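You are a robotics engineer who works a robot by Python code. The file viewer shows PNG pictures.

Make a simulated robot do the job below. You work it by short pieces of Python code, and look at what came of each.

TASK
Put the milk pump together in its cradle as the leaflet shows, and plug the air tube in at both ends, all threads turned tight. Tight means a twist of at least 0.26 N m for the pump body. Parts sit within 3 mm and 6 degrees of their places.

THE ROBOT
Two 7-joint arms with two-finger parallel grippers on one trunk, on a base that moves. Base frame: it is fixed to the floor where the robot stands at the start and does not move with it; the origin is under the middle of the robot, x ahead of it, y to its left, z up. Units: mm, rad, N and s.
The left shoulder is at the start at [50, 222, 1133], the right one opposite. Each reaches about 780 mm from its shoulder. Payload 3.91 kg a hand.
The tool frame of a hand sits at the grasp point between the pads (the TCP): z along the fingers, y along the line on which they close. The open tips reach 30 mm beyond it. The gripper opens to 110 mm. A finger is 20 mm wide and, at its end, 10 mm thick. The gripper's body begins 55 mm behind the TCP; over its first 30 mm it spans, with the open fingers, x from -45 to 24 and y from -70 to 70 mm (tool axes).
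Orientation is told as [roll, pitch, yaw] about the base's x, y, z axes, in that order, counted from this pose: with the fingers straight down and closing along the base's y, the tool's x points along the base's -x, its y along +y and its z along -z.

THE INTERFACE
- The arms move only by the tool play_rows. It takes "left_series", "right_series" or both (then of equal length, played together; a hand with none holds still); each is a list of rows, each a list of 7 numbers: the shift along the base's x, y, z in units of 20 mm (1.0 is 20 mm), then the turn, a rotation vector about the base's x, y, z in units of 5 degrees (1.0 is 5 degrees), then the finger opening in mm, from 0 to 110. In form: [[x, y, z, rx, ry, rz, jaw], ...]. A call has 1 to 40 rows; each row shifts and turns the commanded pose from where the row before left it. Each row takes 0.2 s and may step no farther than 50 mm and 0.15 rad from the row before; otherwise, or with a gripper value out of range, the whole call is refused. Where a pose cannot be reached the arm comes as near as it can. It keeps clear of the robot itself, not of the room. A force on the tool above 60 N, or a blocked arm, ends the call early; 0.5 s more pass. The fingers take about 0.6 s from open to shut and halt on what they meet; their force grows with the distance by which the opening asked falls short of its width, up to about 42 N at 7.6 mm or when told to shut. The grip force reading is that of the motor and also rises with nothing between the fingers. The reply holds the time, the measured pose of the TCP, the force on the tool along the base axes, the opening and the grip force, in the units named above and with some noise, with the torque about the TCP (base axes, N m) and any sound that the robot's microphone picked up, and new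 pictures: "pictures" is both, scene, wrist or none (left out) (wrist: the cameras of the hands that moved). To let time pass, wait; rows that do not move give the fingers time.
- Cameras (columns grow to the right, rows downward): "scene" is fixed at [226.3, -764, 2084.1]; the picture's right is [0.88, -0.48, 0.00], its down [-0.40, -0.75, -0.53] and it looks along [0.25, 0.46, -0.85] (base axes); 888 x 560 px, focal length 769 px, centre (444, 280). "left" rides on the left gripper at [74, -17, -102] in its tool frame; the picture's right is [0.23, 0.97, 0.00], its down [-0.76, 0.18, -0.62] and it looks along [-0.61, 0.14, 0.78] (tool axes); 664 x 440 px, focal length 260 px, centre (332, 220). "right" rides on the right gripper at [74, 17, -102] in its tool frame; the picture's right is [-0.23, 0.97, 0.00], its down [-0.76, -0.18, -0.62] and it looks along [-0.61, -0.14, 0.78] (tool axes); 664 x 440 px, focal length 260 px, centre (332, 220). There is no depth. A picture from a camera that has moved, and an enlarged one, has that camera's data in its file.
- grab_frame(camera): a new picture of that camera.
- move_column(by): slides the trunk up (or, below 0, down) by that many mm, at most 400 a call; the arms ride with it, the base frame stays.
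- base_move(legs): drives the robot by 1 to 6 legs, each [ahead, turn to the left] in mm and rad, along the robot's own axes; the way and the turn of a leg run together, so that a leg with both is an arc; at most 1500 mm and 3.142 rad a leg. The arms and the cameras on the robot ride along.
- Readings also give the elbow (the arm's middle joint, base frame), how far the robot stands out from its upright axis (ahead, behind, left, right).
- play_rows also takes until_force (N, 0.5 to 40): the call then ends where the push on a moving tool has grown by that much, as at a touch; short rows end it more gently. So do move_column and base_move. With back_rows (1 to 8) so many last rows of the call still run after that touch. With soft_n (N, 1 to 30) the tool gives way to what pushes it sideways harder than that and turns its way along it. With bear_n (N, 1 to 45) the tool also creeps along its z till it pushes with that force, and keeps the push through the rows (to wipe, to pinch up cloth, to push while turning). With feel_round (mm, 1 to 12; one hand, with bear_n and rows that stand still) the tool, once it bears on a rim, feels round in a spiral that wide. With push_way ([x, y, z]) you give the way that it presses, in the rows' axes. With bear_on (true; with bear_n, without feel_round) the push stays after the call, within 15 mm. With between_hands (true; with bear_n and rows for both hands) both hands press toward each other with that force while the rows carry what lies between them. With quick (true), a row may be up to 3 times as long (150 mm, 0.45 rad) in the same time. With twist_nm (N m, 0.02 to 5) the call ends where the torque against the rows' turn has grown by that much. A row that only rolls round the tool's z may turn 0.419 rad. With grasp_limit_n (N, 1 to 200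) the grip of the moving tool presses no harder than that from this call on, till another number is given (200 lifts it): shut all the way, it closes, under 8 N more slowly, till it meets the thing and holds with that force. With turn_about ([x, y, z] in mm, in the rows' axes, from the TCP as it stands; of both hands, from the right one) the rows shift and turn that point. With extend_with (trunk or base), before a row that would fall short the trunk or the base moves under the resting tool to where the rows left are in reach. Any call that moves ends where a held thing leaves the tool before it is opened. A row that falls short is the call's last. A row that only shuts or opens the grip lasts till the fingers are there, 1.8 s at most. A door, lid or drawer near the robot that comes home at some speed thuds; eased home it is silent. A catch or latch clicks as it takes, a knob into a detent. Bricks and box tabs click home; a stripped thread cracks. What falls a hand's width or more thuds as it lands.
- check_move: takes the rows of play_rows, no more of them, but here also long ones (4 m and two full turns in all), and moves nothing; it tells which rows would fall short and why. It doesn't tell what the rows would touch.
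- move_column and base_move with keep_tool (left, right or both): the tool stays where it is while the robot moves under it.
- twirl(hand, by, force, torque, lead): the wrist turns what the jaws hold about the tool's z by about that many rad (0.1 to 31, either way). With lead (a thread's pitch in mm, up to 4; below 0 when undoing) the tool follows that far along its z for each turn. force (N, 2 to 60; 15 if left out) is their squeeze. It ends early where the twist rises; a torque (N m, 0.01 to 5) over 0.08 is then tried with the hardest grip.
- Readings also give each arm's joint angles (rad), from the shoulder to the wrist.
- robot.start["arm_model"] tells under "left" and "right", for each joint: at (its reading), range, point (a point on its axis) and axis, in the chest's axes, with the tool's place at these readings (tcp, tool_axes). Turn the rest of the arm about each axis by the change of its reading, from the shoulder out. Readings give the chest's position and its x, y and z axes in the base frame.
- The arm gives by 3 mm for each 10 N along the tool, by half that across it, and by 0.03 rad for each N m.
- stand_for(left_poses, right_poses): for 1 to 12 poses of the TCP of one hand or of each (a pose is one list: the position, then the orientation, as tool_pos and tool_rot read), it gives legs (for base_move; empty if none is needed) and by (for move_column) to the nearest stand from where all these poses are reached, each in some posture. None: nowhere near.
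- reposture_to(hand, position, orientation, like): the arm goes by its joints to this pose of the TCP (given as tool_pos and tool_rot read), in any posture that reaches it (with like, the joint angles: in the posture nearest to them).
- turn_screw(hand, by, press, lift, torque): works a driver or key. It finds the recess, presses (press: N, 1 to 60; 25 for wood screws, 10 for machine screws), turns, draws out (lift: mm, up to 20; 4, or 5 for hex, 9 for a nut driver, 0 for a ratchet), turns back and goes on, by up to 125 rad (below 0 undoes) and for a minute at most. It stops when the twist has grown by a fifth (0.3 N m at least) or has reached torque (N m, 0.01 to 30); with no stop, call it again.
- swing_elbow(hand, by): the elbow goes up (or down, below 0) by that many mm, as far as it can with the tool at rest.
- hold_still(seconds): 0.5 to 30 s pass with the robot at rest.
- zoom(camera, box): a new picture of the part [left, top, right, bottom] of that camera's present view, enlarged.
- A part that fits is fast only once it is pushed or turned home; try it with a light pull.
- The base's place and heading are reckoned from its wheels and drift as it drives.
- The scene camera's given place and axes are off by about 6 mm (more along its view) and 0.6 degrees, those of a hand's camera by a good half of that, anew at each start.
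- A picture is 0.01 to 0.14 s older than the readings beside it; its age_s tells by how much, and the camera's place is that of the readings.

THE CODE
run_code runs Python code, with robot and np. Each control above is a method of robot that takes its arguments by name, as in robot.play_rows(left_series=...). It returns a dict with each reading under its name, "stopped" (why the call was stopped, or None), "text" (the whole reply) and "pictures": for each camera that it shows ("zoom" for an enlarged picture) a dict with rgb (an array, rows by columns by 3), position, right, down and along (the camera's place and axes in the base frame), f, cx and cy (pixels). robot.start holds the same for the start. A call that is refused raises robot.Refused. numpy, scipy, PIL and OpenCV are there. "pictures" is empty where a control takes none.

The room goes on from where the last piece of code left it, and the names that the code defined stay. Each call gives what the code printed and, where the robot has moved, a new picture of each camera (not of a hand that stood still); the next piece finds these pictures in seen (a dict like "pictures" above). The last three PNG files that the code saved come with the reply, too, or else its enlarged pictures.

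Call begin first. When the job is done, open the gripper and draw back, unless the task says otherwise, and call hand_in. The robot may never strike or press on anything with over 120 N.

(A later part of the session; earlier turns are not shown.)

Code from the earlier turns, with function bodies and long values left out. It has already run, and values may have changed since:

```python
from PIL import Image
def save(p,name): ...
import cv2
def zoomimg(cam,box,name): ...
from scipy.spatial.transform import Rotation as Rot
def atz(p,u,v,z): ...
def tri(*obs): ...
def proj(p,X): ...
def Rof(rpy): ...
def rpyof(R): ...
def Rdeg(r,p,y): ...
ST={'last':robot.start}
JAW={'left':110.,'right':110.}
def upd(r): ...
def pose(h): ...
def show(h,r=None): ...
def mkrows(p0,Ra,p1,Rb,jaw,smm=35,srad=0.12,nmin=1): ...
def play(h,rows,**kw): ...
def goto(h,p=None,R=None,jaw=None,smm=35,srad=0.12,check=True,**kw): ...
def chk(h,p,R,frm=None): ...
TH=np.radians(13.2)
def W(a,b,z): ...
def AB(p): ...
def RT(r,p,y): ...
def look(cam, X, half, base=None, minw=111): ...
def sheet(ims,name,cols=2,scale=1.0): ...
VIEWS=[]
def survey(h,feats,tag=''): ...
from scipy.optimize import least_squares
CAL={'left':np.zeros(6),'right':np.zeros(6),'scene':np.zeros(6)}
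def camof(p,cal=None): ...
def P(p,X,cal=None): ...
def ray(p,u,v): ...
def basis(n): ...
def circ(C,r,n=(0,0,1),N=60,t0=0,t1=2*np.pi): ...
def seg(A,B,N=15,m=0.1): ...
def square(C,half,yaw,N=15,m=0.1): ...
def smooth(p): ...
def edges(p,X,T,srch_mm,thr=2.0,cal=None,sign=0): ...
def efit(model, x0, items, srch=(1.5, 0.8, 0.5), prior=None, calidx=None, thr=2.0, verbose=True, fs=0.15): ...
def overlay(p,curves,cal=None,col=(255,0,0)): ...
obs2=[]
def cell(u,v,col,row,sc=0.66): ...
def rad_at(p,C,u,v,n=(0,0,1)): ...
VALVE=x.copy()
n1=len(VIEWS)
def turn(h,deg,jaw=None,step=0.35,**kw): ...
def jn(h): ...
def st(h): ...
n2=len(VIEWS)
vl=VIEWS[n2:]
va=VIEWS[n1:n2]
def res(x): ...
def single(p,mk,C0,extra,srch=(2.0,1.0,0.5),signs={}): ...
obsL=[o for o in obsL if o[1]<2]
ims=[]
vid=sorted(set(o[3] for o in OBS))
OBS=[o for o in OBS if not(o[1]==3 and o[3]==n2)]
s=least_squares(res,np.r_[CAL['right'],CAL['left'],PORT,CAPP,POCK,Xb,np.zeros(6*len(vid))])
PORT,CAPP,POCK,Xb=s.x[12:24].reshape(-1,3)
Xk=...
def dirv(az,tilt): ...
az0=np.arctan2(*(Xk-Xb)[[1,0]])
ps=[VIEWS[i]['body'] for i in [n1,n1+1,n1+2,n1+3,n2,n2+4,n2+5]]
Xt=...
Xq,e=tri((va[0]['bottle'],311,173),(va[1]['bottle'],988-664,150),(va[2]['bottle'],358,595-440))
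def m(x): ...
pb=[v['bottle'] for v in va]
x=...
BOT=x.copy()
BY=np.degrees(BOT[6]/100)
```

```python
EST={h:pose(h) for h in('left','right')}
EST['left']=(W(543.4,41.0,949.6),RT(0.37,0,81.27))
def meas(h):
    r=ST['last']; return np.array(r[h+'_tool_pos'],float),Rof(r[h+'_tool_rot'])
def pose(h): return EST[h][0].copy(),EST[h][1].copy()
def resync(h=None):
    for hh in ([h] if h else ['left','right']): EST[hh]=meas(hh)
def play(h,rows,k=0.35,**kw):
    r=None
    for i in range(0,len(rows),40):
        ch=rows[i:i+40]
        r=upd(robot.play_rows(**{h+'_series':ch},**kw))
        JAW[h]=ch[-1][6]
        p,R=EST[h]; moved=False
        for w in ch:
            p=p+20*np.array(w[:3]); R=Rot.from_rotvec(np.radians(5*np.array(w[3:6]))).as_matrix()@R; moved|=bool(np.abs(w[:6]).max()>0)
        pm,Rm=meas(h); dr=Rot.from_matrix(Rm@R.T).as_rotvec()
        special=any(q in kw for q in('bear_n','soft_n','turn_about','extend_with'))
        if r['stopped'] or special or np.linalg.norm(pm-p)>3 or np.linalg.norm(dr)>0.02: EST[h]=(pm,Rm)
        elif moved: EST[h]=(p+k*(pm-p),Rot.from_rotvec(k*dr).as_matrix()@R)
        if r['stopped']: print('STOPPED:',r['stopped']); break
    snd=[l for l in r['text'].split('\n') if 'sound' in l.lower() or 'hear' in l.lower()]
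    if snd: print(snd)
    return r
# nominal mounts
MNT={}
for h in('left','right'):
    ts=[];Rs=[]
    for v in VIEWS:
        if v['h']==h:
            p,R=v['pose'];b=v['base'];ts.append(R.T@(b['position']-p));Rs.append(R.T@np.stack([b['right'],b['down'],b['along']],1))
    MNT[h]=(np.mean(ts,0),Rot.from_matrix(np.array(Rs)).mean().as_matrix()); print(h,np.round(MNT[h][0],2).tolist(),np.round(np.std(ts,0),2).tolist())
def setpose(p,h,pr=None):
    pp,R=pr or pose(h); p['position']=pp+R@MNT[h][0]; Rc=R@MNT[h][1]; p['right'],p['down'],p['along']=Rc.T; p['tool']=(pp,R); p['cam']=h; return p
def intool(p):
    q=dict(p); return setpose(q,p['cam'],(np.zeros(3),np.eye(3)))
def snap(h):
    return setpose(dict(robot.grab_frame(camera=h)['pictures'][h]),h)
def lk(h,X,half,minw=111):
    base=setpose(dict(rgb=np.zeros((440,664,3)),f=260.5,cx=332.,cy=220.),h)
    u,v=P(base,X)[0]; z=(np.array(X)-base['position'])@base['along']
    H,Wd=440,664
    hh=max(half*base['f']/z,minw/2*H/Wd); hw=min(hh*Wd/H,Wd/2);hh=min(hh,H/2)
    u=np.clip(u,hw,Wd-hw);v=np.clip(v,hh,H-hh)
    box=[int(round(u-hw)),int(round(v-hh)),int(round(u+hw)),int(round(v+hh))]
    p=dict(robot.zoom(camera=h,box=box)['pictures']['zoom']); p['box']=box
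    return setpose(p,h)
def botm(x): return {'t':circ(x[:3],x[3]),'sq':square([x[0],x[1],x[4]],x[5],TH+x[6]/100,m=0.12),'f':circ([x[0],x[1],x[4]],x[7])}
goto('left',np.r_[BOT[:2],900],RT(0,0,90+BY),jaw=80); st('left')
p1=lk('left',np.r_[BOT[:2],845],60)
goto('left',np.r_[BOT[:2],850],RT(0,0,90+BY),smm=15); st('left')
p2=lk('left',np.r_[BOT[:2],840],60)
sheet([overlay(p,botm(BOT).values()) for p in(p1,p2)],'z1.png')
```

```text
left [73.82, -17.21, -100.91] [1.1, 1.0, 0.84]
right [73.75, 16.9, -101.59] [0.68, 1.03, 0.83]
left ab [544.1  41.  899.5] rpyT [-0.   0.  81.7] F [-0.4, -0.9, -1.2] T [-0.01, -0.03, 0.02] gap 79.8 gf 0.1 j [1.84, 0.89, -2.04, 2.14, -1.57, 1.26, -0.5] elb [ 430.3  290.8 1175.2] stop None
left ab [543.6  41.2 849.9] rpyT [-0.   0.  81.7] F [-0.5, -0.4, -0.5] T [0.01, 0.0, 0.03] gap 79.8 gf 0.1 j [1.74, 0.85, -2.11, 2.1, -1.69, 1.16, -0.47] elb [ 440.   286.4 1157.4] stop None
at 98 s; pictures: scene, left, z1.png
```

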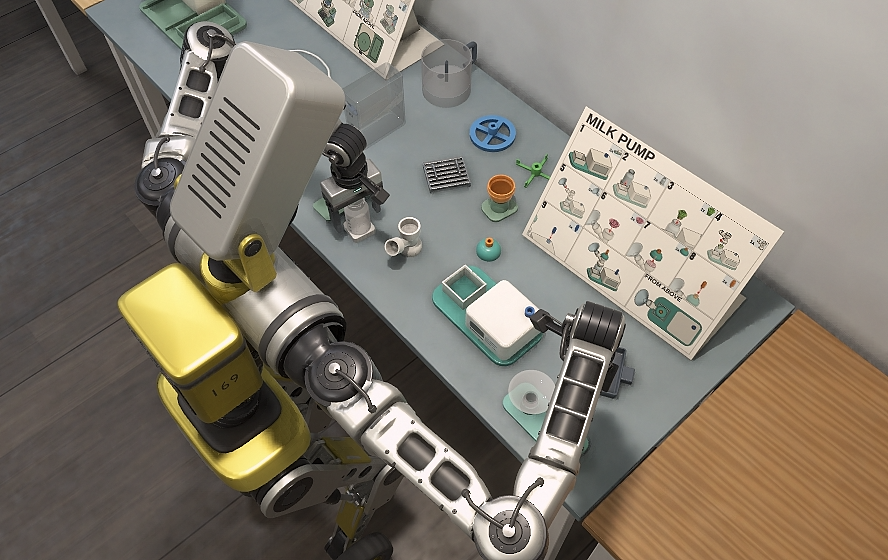

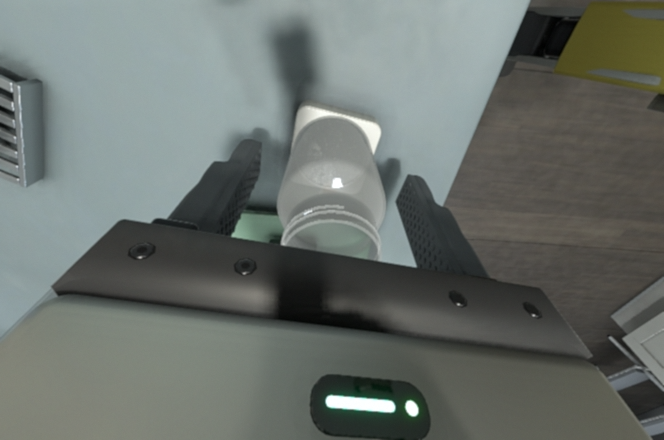

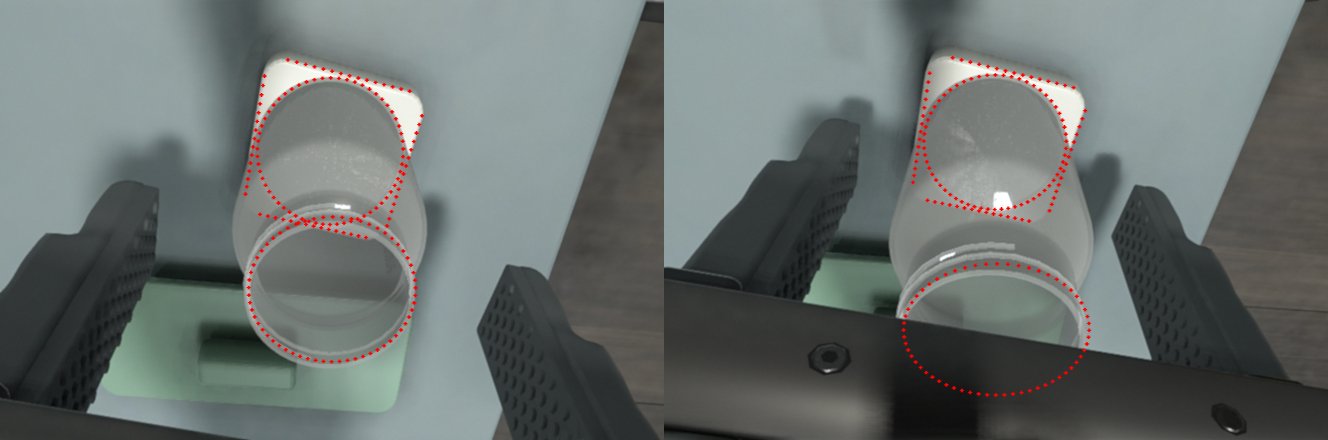

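```python
out=[]
for i in range(5):
    for dz in(0.25,-0.25):
        r=play('left',[[0,0,dz,0,0,0,80.]],pictures='wrist'); pc=r['pictures']['left']
        g=robot.grab_frame(camera='left')['pictures']['left']
        Rc=np.stack([g['right'],g['down'],g['along']],1); Rt=Rc@MNT['left'][1].T
        pm,Rm=meas('left')
        if dz<0: print(AB(pm),Rot.from_matrix(Rm@RT(0,0,90+BY).T).as_rotvec()*1000,'| cam',AB(pc['position']),AB(g['position']),AB(g['position']-Rt@MNT['left'][0]),Rot.from_matrix(Rt@RT(0,0,90+BY).T).as_rotvec()*1000)
        out.append(g)
# image shift between the returns
for g in out[1::2]:
    a=cv2.cvtColor(out[1]['rgb'][:130,150:520],cv2.COLOR_RGB2GRAY).astype(np.float32);b=cv2.cvtColor(g['rgb'][:130,150:520],cv2.COLOR_RGB2GRAY).astype(np.float32)
    Wm=np.eye(2,3,dtype=np.float32); cc,Wm=cv2.findTransformECC(a,b,Wm,cv2.MOTION_TRANSLATION); print(np.round(Wm[:,2],2).tolist(), np.round(proj(g,np.r_[BOT[:2],790])-proj(out[1],np.r_[BOT[:2],790]),2).tolist())
```

```text
[543.6  42.1 850.1] [-1.8 -2.2  3.3] | cam [550.4 -33.3 951.5] [550.4 -33.3 951.5] [544.2  41.8 850.3] [-3.7 -2.   1.4]
[544.1  42.1 849.9] [-1.8 -2.2  5.3] | cam [549.6 -34.1 951.9] [549.6 -34.1 951.9] [543.1  41.1 850.8] [-2.7 -1.3  4.1]
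[544.1  41.6 850.5] [-1.8 -2.2  5.3] | cam [550.6 -34.9 951. ] [550.6 -34.9 951. ] [544.2  40.2 849.8] [-3.8 -1.6  2.5]
[543.9  41.1 849.9] [-1.8 -2.2  3.3] | cam [549.9 -34.2 952.2] [549.9 -34.2 952.2] [543.5  40.8 850.9] [-5.3 -1.7  3.4]
[543.8  40.8 849.8] [-1.8 -2.2  5.3] | cam [548.1 -34.5 952.7] [548.1 -34.5 952.7] [541.6  40.7 851.5] [-3.1 -0.5  2.6]
[0.0, 0.0] [0.0, 0.0]
[0.05999999865889549, 0.009999999776482582] [-1.7, 0.46]
[0.23000000417232513, 0.27000001072883606] [-0.25, 2.64]
[0.05000000074505806, -0.10999999940395355] [-1.29, 1.13]
[-0.019999999552965164, -0.23000000417232513] [-4.05, 0.31]
at 104 s; pictures: scene
```

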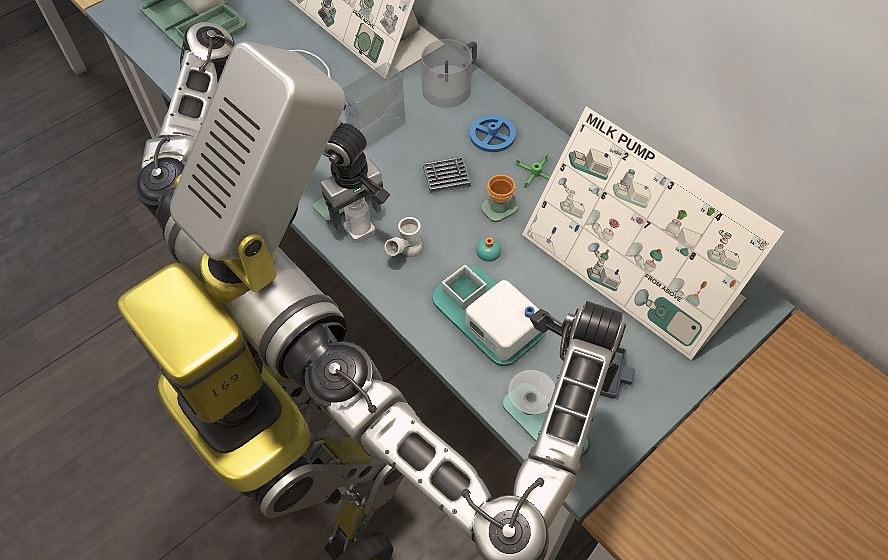

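```python
Mi=np.diag([1,-1,1.]);Mc=np.diag([-1,1,1.])
print(np.round(MNT['left'][1],4).tolist(),np.round(Mi@MNT['right'][1]@Mc,4).tolist())
Rm_=Rot.from_matrix([MNT['left'][1],Mi@MNT['right'][1]@Mc]).mean().as_matrix()
MNT={'left':(np.array([73.8,-17.05,-101.6]),Rm_),'right':(np.array([73.8,17.05,-101.6]),Mi@Rm_@Mc)}
def campose(h):
    g=robot.grab_frame(camera=h)['pictures'][h]
    Rc=Rot.from_matrix(np.stack([g['right'],g['down'],g['along']],1)).as_matrix(); Rt=Rc@MNT[h][1].T
    return g['position']-Rt@MNT[h][0],Rt
def settle(h,n=2,d=(0,0,1.0)):
    # average noisy readings over tiny there-and-back moves
    ps=[pose(h)[0]];Rs=[]; d=np.array(d,float)
    for i in range(n):
        play(h,[[*map(float,d/20),0,0,0,JAW[h]],[*map(float,-d/20),0,0,0,JAW[h]]])
        for p,R in(meas(h),campose(h)): ps.append(p);Rs.append(R)
    EST[h]=(np.mean(ps,0),Rot.from_matrix(np.array(Rs)).mean().as_matrix())
def jaw(h,w,n=1,**kw): return play(h,[[0,0,0,0,0,0,float(w)]]*n,**kw)
def shift(h,d,smm=20,**kw):
    p,R=pose(h); return goto(h,p+np.array(d,float),smm=smm,**kw)
jaw('left',56); jaw('left',0,2,grasp_limit_n=20); st('left')
pg=pose('left'); GB=pg
p1=lk('left',np.r_[BOT[:2],840],60)
shift('left',[0,0,15],smm=8); st('left')
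shift('left',[0,0,110]); st('left')
p2=lk('left',pose('left')[0]+[0,0,-10],60)
def carried(X,frm,to):
    return (np.atleast_2d(X)-frm[0])@frm[1]@to[1].T+to[0]
sheet([overlay(p1,botm(BOT).values()),overlay(p2,[carried(c[0],pg,pose('left')) for c in botm(BOT).values()])],'z1.png')
```

```text
[[0.2269, -0.7618, -0.6068], [0.9739, 0.1775, 0.1414], [-0.0, -0.623, 0.7822]] [[0.2269, -0.7616, -0.6071], [0.9739, 0.1773, 0.1417], [-0.0002, -0.6234, 0.7819]]
left ab [543.5  41.2 849.8] rpyT [-0.1  0.1 81.8] F [0.2, 0.9, 0.5] T [-0.02, 0.02, 0.02] gap 49.4 gf 17.2 j [1.73, 0.85, -2.1, 2.11, -1.7, 1.17, -0.46] elb [ 441.1  288.3 1154. ] stop None
left ab [543.5  40.6 864.9] rpyT [-0.1  0.1 81.8] F [0.3, -0.4, -0.1] T [-0.01, -0.02, -0.02] gap 49.2 gf 15.9 j [1.76, 0.87, -2.08, 2.13, -1.66, 1.2, -0.47] elb [ 437.2  287.8 1162.1] stop None
left ab [543.4  40.  975. ] rpyT [-0.2  0.  81.8] F [0.1, -0.4, -0.6] T [0.05, -0.02, -0.01] gap 49.1 gf 20.7 j [2.0, 0.91, -1.93, 2.15, -1.37, 1.42, -0.54] elb [ 416.9  296.3 1204. ] stop None
at 108 s; pictures: scene, left, z1.png
```

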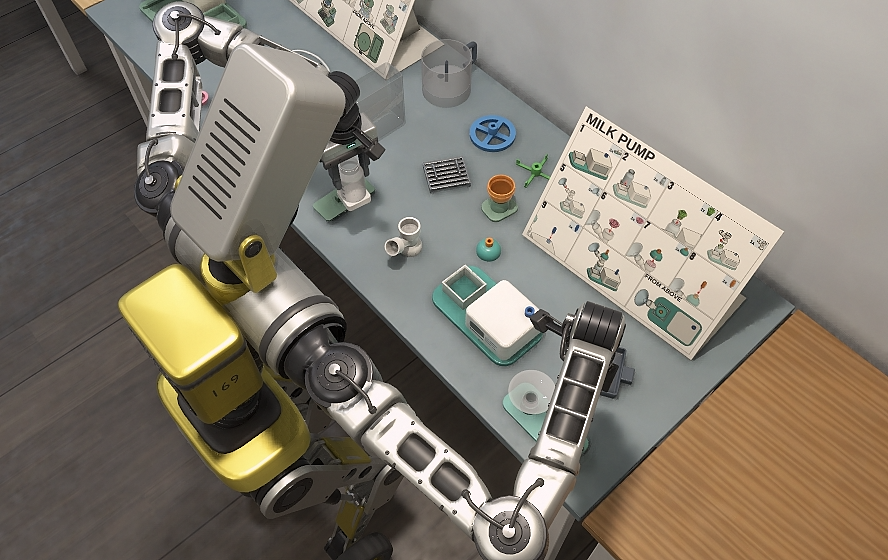

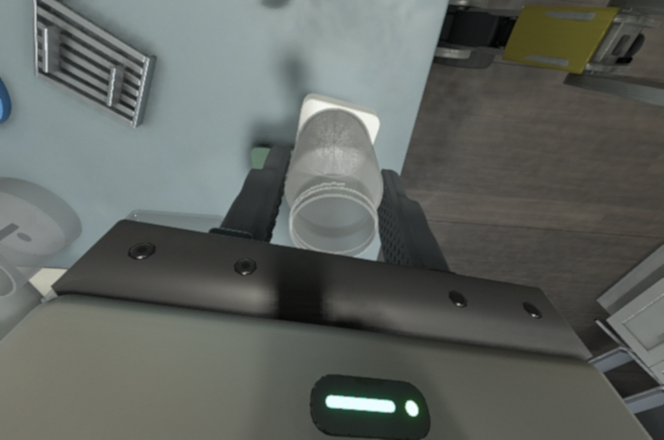

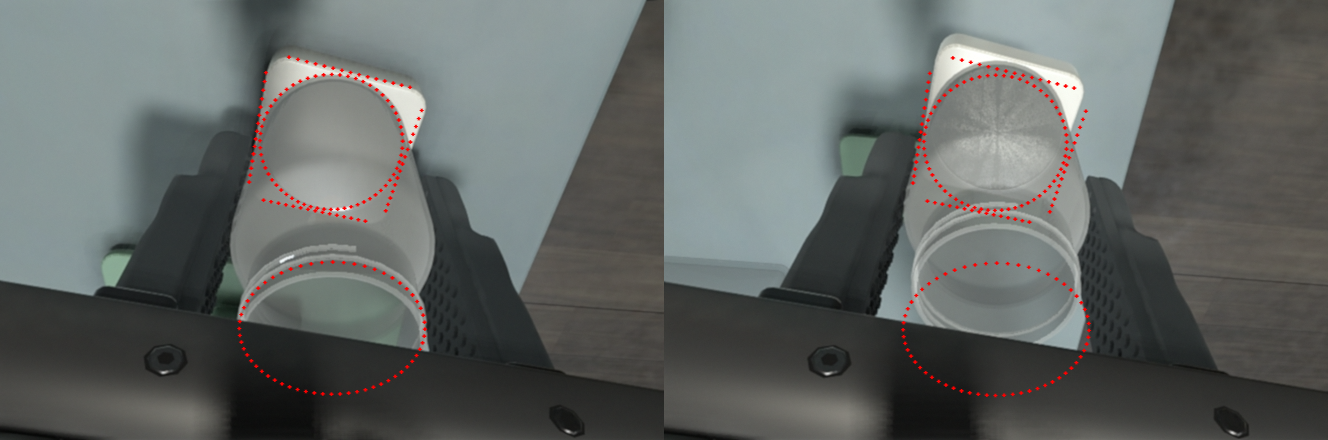

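```python
def botm2(x):
    # x: foot-top centre (3), tilt rx, ry (1/100 rad), yaw
    Rr=Rot.from_rotvec([x[3]/100,x[4]/100,0]).as_matrix()
    M={'t':circ([0,0,89.4],18.4),'sq':square([0,0,0],25.6,TH+x[5]/100,m=0.12),'f':circ([0,0,0],24.3)}
    return {k:(X@Rr.T+x[:3],T@Rr.T) for k,(X,T) in M.items()}
p3=lk('left',pose('left')[0]+[0,0,-10],60)
pp=pose('left')[0]
for p in(p2,p3):
    x=efit(botm2,[pp[0],pp[1],pp[2]-71,0,0,BOT[6]],[(p,'t'),(p,'sq',-1),(p,'f',-1)],(3,2.5,2,1.5,1,0.8),fs=0.3); print(AB(x[:3]-pp),x[3:])
sheet([p3,overlay(p3,botm2(x).values())],'z1.png')
```

```text
efit n/med mm [(51, 0.25), (55, 0.18), (46, 0.2)]
[ -0.   -0.5 -70.7] [  1.4  -0.1 -16. ]
efit n/med mm [(51, 0.24), (52, 0.17), (49, 0.2)]
[ -0.1  -0.4 -70.7] [  1.4  -0.  -15.7]
at 108 s; pictures: z1.png
```

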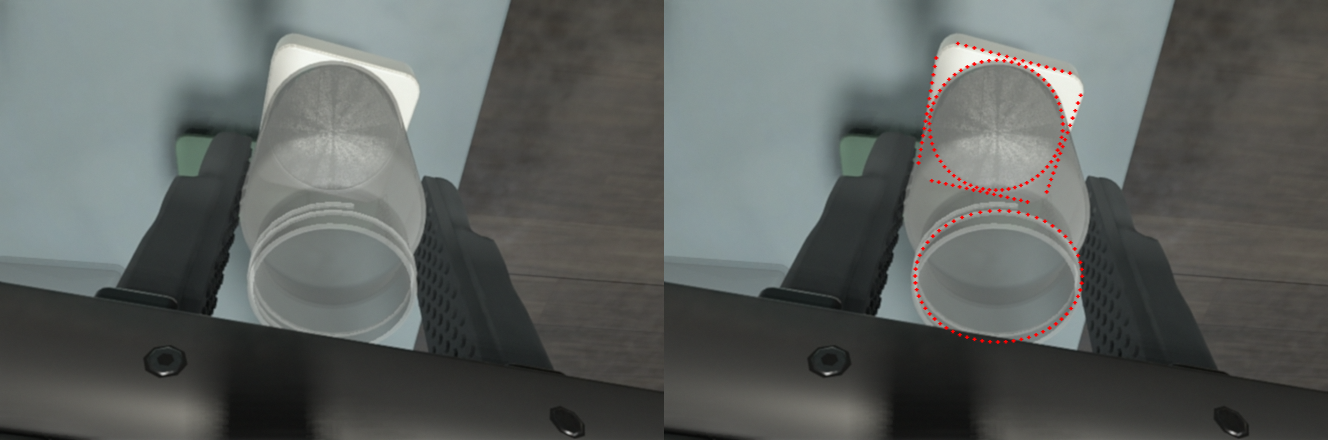

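```python
jaw('left',0,3,grasp_limit_n=30); st('left')
shift('left',[0,0,30])
yawT=90+BY+np.degrees(-0.006-x[5]/100); print(yawT)
goto('left',np.r_[POCK[:2],1005],RT(0,0,yawT),smm=25); st('left')
goto('left',np.r_[POCK[:2],935],RT(0,0,yawT),smm=20); settle('left'); st('left')
pp=pose('left')[0]
p=lk('left',pp+[0,0,-70],55)
x=efit(botm2,[pp[0],pp[1],pp[2]-71,1.4,0,-0.6],[(p,'sq',-1),(p,'f',-1)],(2,1.5,1,0.8),fs=0.3,prior=lambda x:(x[3:5]-[1.4,0])*0.5); print(AB(x[:3]-pp),x[3:])
Image.fromarray(cv2.resize(overlay(p,list(botm2(x).values())+[square(POCK,30.7,TH-0.006)]),None,fx=2,fy=2)).save('z1.png')
```

```text
left ab [543.4  40.  975. ] rpyT [-0.2  0.  81.8] F [-0.6, -0.5, 0.4] T [0.01, 0.0, -0.02] gap 49.1 gf 24.8 j [2.0, 0.91, -1.93, 2.15, -1.37, 1.42, -0.54] elb [ 416.9  296.3 1204. ] stop None
90.2456551965875
left ab [ 598.8 -222.2 1004.8] rpyT [ 0.   0.  90.3] F [-0.3, -0.1, -1.3] T [-0.02, -0.01, -0.01] gap 49.1 gf 24.6 j [1.94, -0.0, -1.8, 1.4, -1.17, 1.41, -0.23] elb [ 511.7   52.2 1235.1] stop None
left ab [ 598.5 -221.1  934.9] rpyT [-0.   0.1 90.4] F [-0.5, -0.7, 0.9] T [-0.01, 0.04, 0.04] gap 49.1 gf 24.2 j [1.82, -0.02, -1.89, 1.43, -1.27, 1.29, -0.2] elb [ 524.6   49.2 1199.5] stop None
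efit n/med mm [(43, 0.13), (41, 0.14)]
[ -0.1  -1.  -69.2] [-2.  -0.6 -0.1]
at 115 s; pictures: scene, left, z1.png
```

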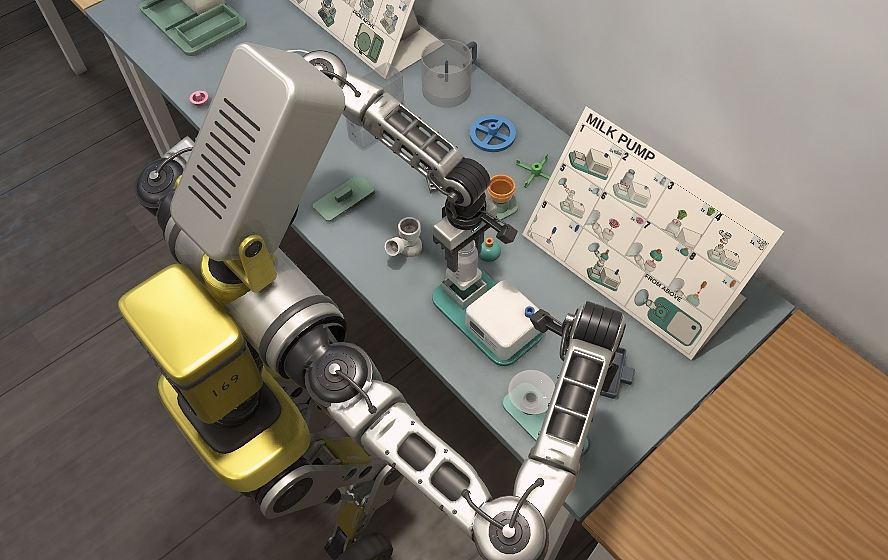

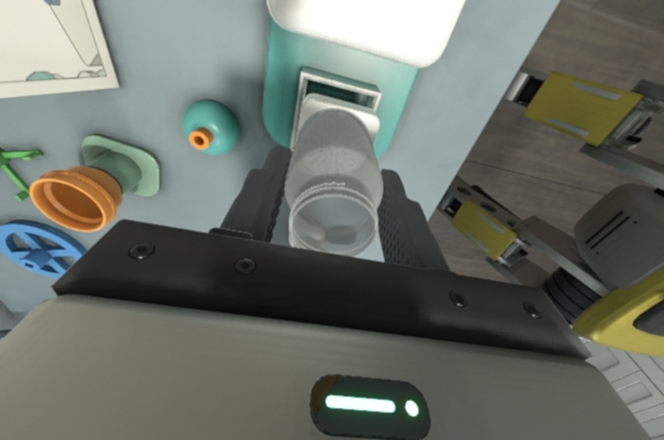

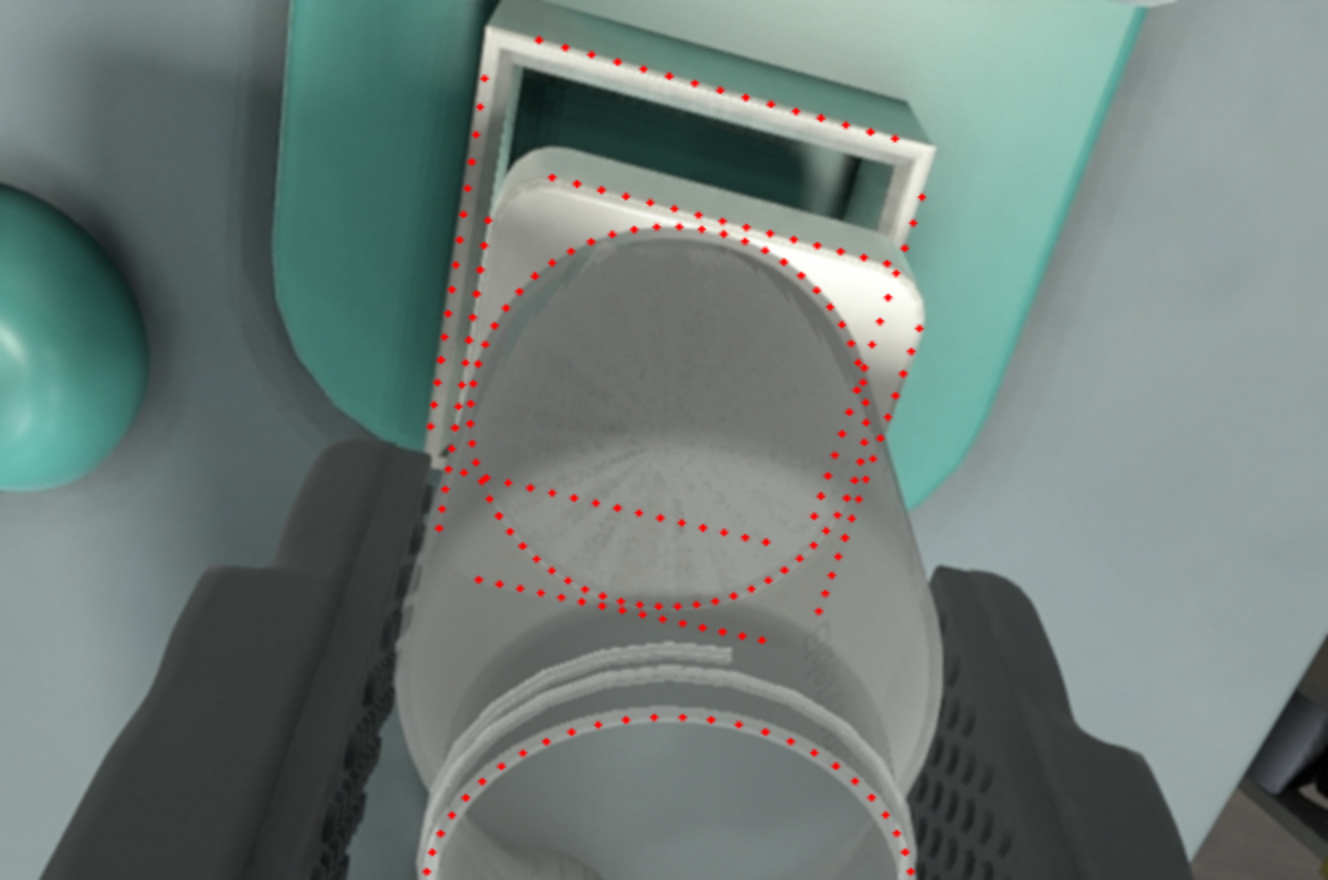

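```python
shift('left',W(0.3,-0.3,-15),smm=8,until_force=5); st('left')
r=shift('left',[0,0,-55],smm=3,until_force=5); st('left'); print(r['text'])
p=lk('left',pose('left')[0]+[0,0,-60],55); save(p,'z1.png')
```

```text
left ab [ 599.  -221.5  919.8] rpyT [-0.   0.  90.4] F [-0.7, -0.8, -0.9] T [0.0, -0.01, -0.02] gap 49.1 gf 24.7 j [1.79, -0.03, -1.91, 1.42, -1.29, 1.27, -0.2] elb [ 523.7   46.2 1190.5] stop None
STOPPED: stopped in row 16 (left hand): the force on the tool changed by as much as was asked; the commanded pose now lies on the row's line, as far along as the tool got
left ab [ 599.1 -222.7  880.9] rpyT [-0.1  0.  90.3] F [-0.4, 0.0, 0.4] T [0.03, 0.01, 0.01] gap 49.1 gf 25.2 j [1.72, -0.04, -1.96, 1.4, -1.35, 1.21, -0.19] elb [ 527.6   42.6 1167.5] stop stopped in row 16 (left hand): the force on the tool changed by as much as was asked; the commanded pose now lies on the row's line, as far along as the tool got
clock: 119.7
left_tool_pos: [634.1, -80.0, 880.9]
left_tool_rot: [-0.001, 0.0, 1.807]
left_contact_force: [-0.4, 0.0, 0.4]
left_wrist_torque: [0.03, 0.01, 0.01]
left_finger_gap: 49.1
left_grasp_force: 25.2
left_joint angles: [1.721, -0.045, -1.962, 1.405, -1.346, 1.21, -0.187]
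left_elbow: [503.9, 161.9, 1167.5]
right_tool_pos: [633.5, -425.7, 1000.5]
right_tool_rot: [0.0, 0.002, -0.994]
right_contact_force: [0.6, -0.2, -0.2]
right_wrist_torque: [-0.01, -0.01, 0.0]
right_finger_gap: 109.9
right_grasp_force: 0.1
right_joint angles: [1.742, 1.555, -1.536, 2.012, -1.477, 1.754, -1.449]
right_elbow: [403.4, -595.2, 1132.9]
left joints allow a turn about the tool's z of: [2.793, -3.316]
trunk travel left (down, up): [-373.0, 110.0]
robot x, y, heading: [208.6, -103.0, 0.229]
stands out: [471.0, 293.0, 293.0, 579.0]
chest position: [212.5, -104.1, 1131.0]
chest axes: [[0.9733, 0.2297, 0.0], [-0.2297, 0.9733, 0.0], [0.0, 0.0, 1.0]]
stopped in row 16 (left hand): the force on the tool changed by as much as was asked; the commanded pose now lies on the row's line, as far along as the tool got
at 120 s; pictures: scene, left, z1.png
```

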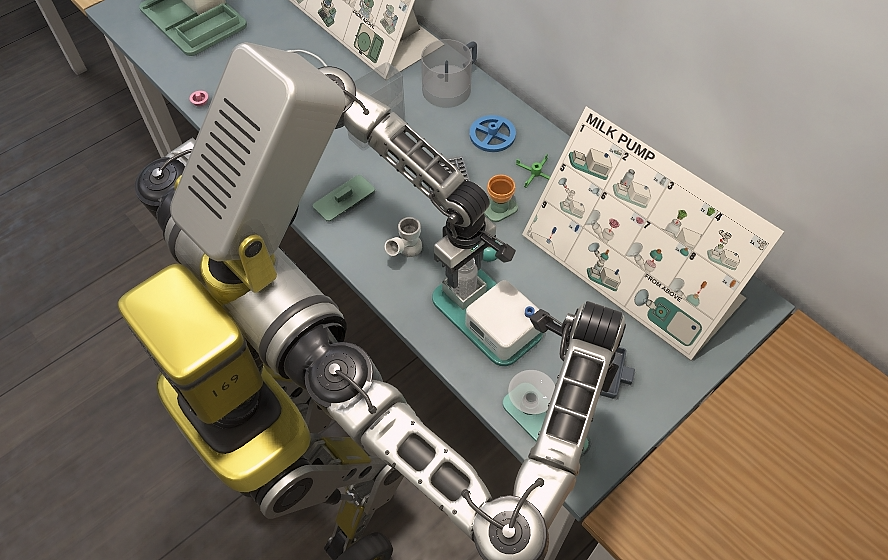

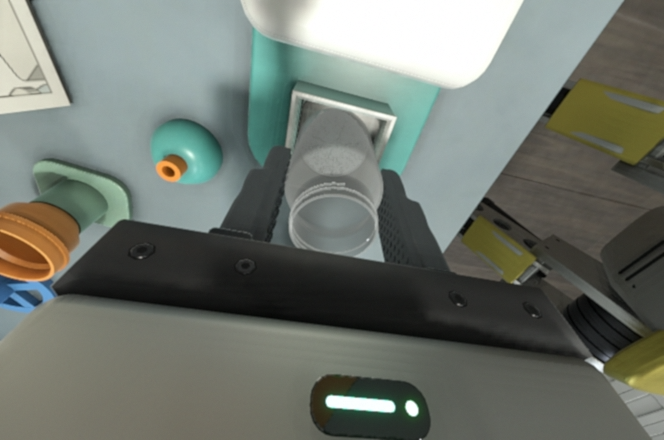

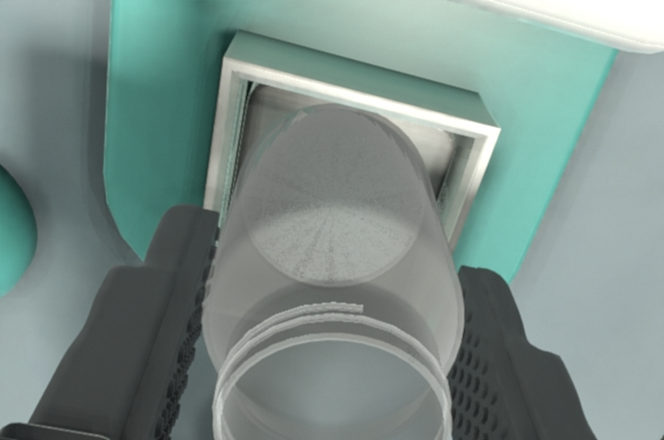

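```python
shift('left',[0,0,-2.5],smm=1); st('left')
shift('left',[0,0,2],smm=1); st('left')
jaw('left',70,2); st('left')
shift('left',[0,0,70]); 
BT=np.r_[POCK[:2],900.5]
vb=[]
for a,b,z,yw in [(599,-222,955,90),(599,-222,955,0),(599,-222,960,170),(599,-215,960,-45)]:
    if yw==170: goto('left',W(a,b,z),RT(0,0,90))
    if yw==-45: goto('left',W(a,b,z),RT(0,0,60))
    goto('left',W(a,b,z),RT(0,0,yw),jaw=110); settle('left',1); vb.append(lk('left',BT,30))
sheet([overlay(p,[circ(BT,18.4)]) for p in vb],'z1.png')
```

```text
left ab [ 599.  -222.7  879.2] rpyT [-0.1 -0.  90.4] F [-0.5, 0.4, 4.6] T [0.08, 0.01, 0.02] gap 49.1 gf 24.1 j [1.72, -0.05, -1.96, 1.4, -1.35, 1.21, -0.18] elb [ 527.6   42.6 1167.5] stop None
left ab [ 599.  -222.7  881.1] rpyT [-0.1 -0.  90.4] F [-0.7, 0.6, 2.6] T [0.03, -0.02, -0.01] gap 49.1 gf 24.7 j [1.72, -0.05, -1.96, 1.4, -1.35, 1.21, -0.18] elb [ 527.6   42.6 1167.5] stop None
left ab [ 599.  -222.7  881.1] rpyT [-0.1 -0.  90.4] F [0.9, 0.1, -0.1] T [0.0, 0.02, -0.01] gap 70.1 gf 0.1 j [1.72, -0.05, -1.96, 1.4, -1.35, 1.21, -0.18] elb [ 527.6   42.6 1167.5] stop None
at 142 s; pictures: scene, left, z1.png
```

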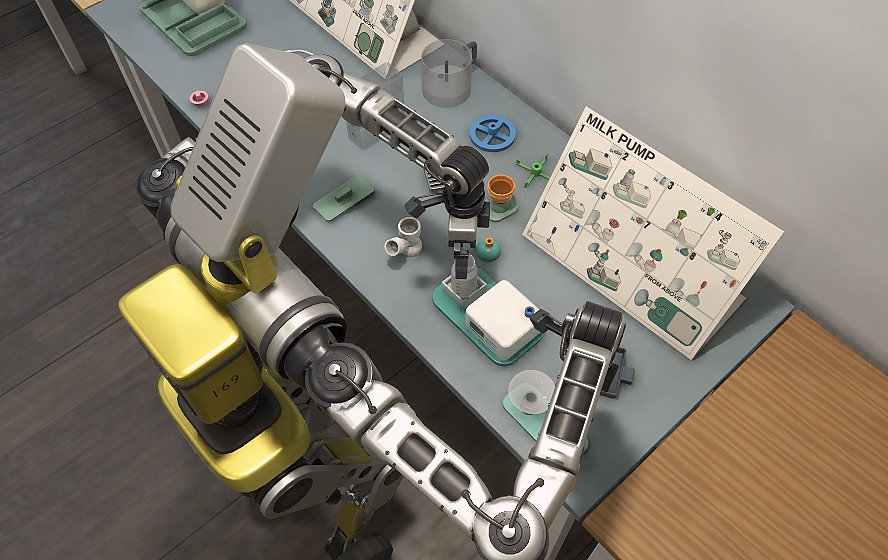

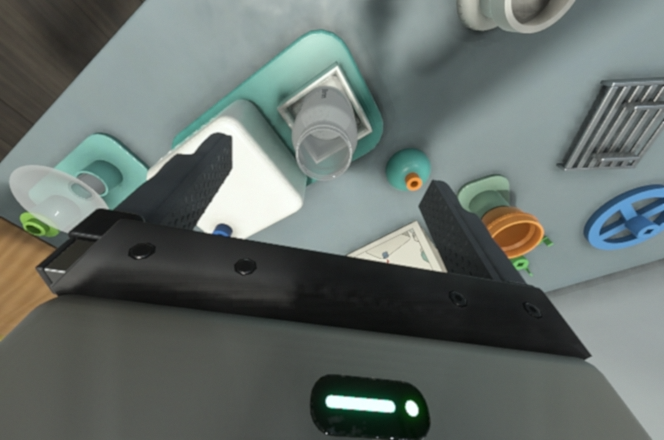

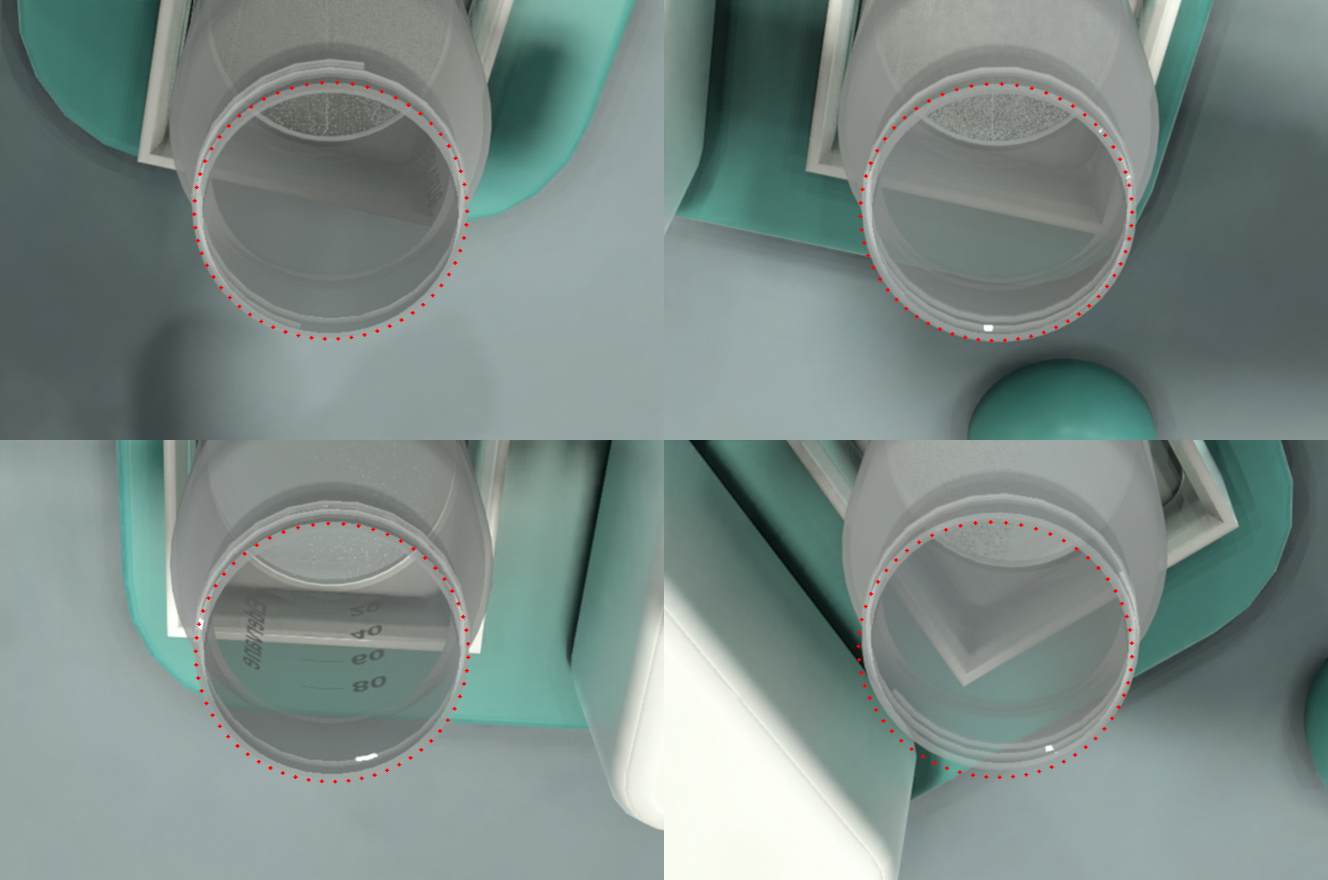

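```python
def m(x): return {'o':circ(x[:3],x[3]),'i':circ(x[:3],x[4])}
x=efit(m,[*POCK[:2],899.5,18,16.9],[(p,'o',1) for p in vb]+[(p,'i',-1) for p in vb],(0.8,0.7,0.6),fs=0.3); print(AB(x[:3]),x[3:]); BT=x[:3].copy()
sheet([overlay(p,m(x).values()) for p in vb],'z1.png')
goto('left',W(580,-100,1000),RT(0,0,0)); goto('left',W(540,40,1000),RT(0,0,0)); st('left')
resync('right')
vv=[]
for yw in(-90,-30,-150):
    goto('right',np.r_[VALVE[:2],900],RT(0,0,yw),jaw=60) ; settle('right',1); st('right'); vv.append(lk('right',VALVE[:3]-[0,0,10],30))
def valm(x): return {'to':circ(x[:3],x[3]),'ti':circ(x[:3],x[4]),'fl':circ([x[0],x[1],x[5]],x[6])}
x=efit(valm,VALVE,[(p,k) for p in vv for k in ('to','ti','fl')],(2,1.5,1.2,0.8),thr=1,fs=0.3); print('valve',AB(x[:3]),x[3:]); 
sheet([overlay(p,valm(x).values()) for p in vv],'z2.png')
```

```text
efit n/med mm [(44, 0.06), (60, 0.3), (38, 0.28), (53, 0.41), (60, 0.1), (53, 0.24), (54, 0.33), (52, 0.29)]
[ 598.7 -221.9  899.7] [18.5 17.3]
left ab [ 539.6   39.9 1000. ] rpyT [-0.1 -0.   0. ] F [0.0, 0.4, 0.2] T [-0.04, -0.02, -0.01] gap 109.6 gf 0.0 j [1.92, 0.94, -1.75, 2.15, -1.34, 1.54, -1.95] elb [ 414.2  297.8 1189.6] stop None
right ab [ 521.8 -573.9  900.1] rpyT [ -0.2  -0.1 -90.3] F [-0.1, 0.6, -0.2] T [0.01, 0.0, 0.0] gap 60.2 gf 0.1 j [1.53, 1.58, -1.67, 1.98, -1.62, 1.45, -1.15] elb [ 251.7 -671.3 1127.7] stop None
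right ab [ 522.  -573.7  899.9] rpyT [  0.   -0.2 -29.8] F [-0.7, 0.6, 0.1] T [-0.01, -0.02, 0.0] gap 60.2 gf 0.2 j [1.48, 1.58, -1.61, 1.98, -1.63, 1.45, -2.21] elb [ 254.2 -669.4 1124.6] stop None
right ab [ 521.6 -573.3  899.5] rpyT [   0.2    0.2 -149.9] F [0.4, -0.7, 0.4] T [0.02, -0.04, 0.01] gap 60.2 gf 0.1 j [1.36, 1.58, -1.5, 1.99, -1.63, 1.44, -0.11] elb [ 249.7 -669.5 1127. ] stop None
efit n/med mm [(60, 0.36), (60, 0.35), (60, 0.31), (60, 0.31), (60, 0.18), (60, 0.13), (60, 0.22), (60, 0.38), (60, 0.22)]
valve [ 521.6 -574.5  831.9] [ 10.5   7.5 824.4  18.4]
at 154 s; pictures: scene, right, left, z1.png, z2.png
```

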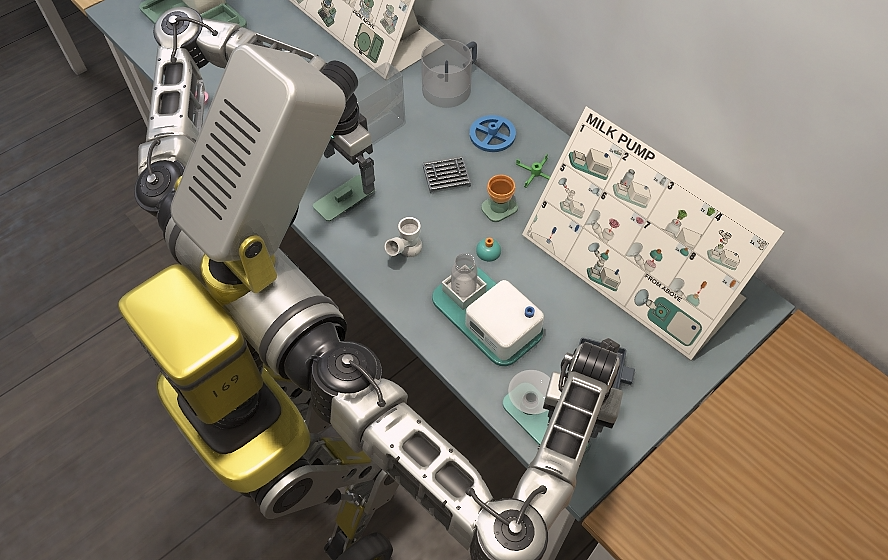

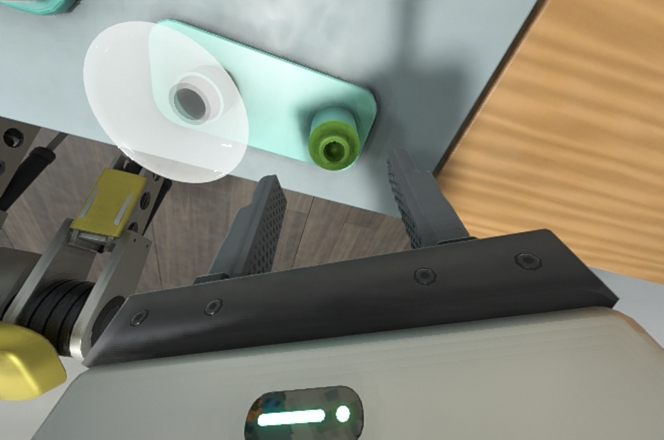

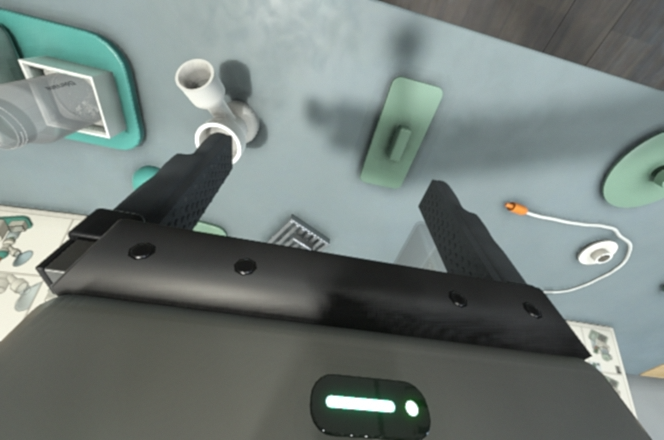

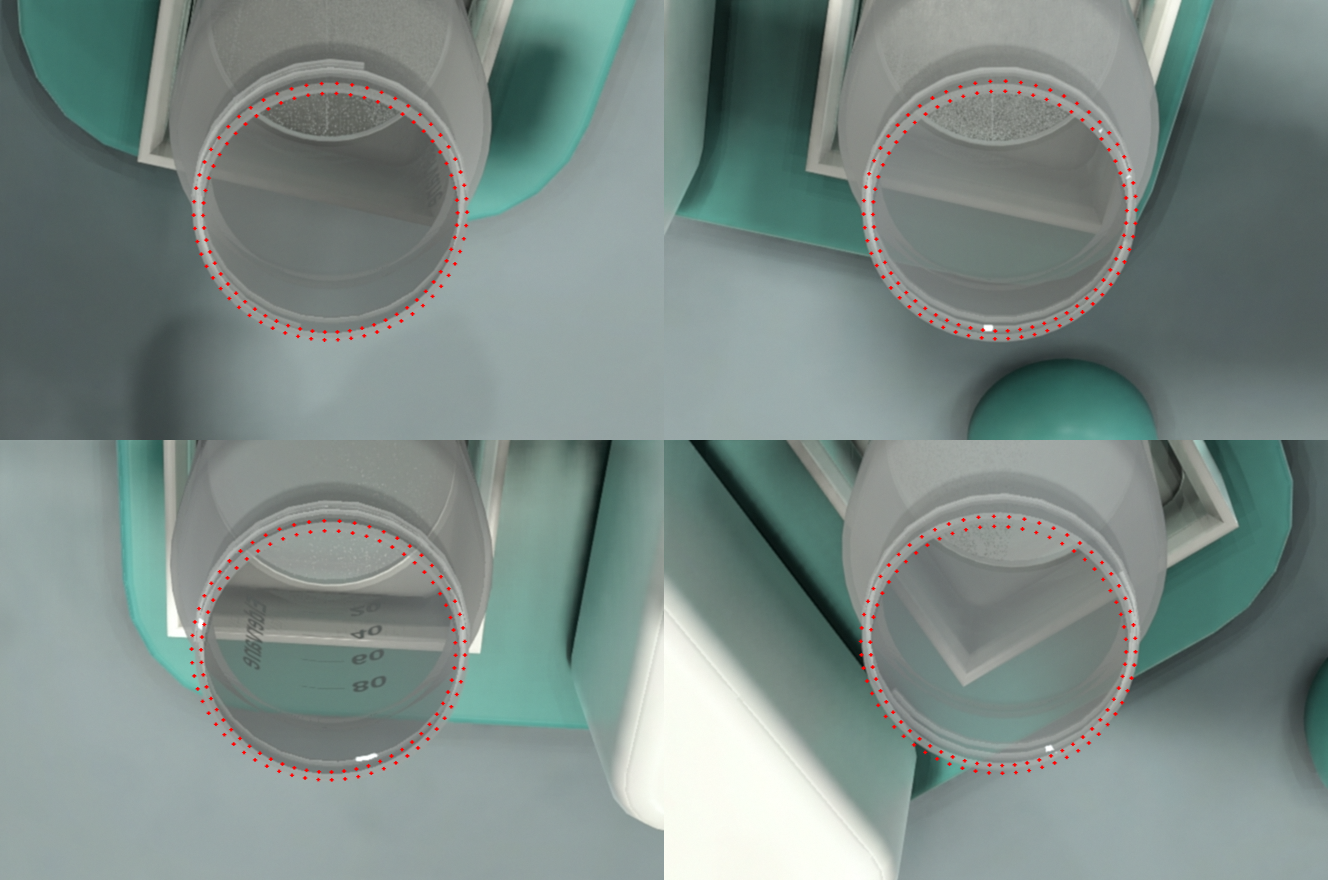

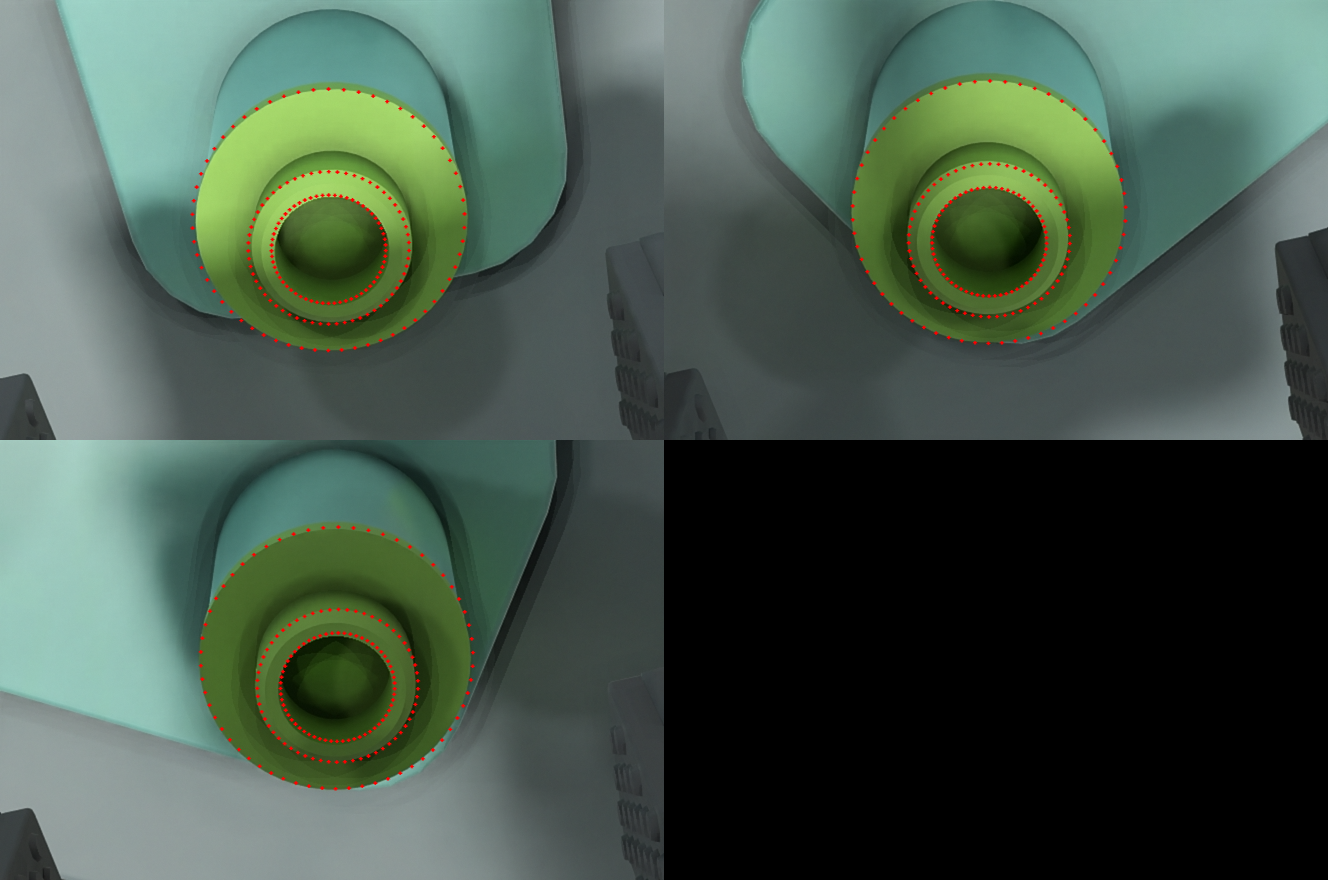

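```python
VALVE=x.copy()
goto('right',np.r_[VALVE[:2],880],RT(0,0,-90),jaw=28); settle('right',2); goto('right',np.r_[VALVE[:2],868],RT(0,0,-90)); st('right')
p1=lk('right',VALVE[:3]-[0,0,5],30)
r=goto('right',np.r_[VALVE[:2],850],RT(0,0,-90),smm=1.5,until_force=2.5); st('right')
p2=lk('right',VALVE[:3]-[0,0,5],30)
sheet([overlay(p,valm(VALVE).values()) for p in(p1,p2)],'z1.png')
```

```text
right ab [ 521.4 -573.9  868.1] rpyT [ -0.   0. -90.] F [-0.8, -0.4, 0.3] T [0.01, -0.01, 0.0] gap 28.3 gf 0.1 j [1.26, 1.56, -1.5, 1.96, -1.67, 1.35, -1.16] elb [ 256.9 -668.9 1123.4] stop None
STOPPED: stopped in row 12 (right hand): the force on the tool changed by as much as was asked; the commanded pose now lies on the row's line, as far along as the tool got
right ab [ 522.2 -573.1  856.2] rpyT [ -0.1   0.1 -89.9] F [-0.9, -0.5, 0.2] T [-0.02, -0.02, -0.01] gap 28.3 gf 0.0 j [1.23, 1.55, -1.52, 1.95, -1.68, 1.31, -1.16] elb [ 260.5 -667.9 1120.8] stop stopped in row 12 (right hand): the force on the tool changed by as much as was asked; the commanded pose now lies on the row's line, as far along as the tool got
at 161 s; pictures: scene, right, z1.png
```

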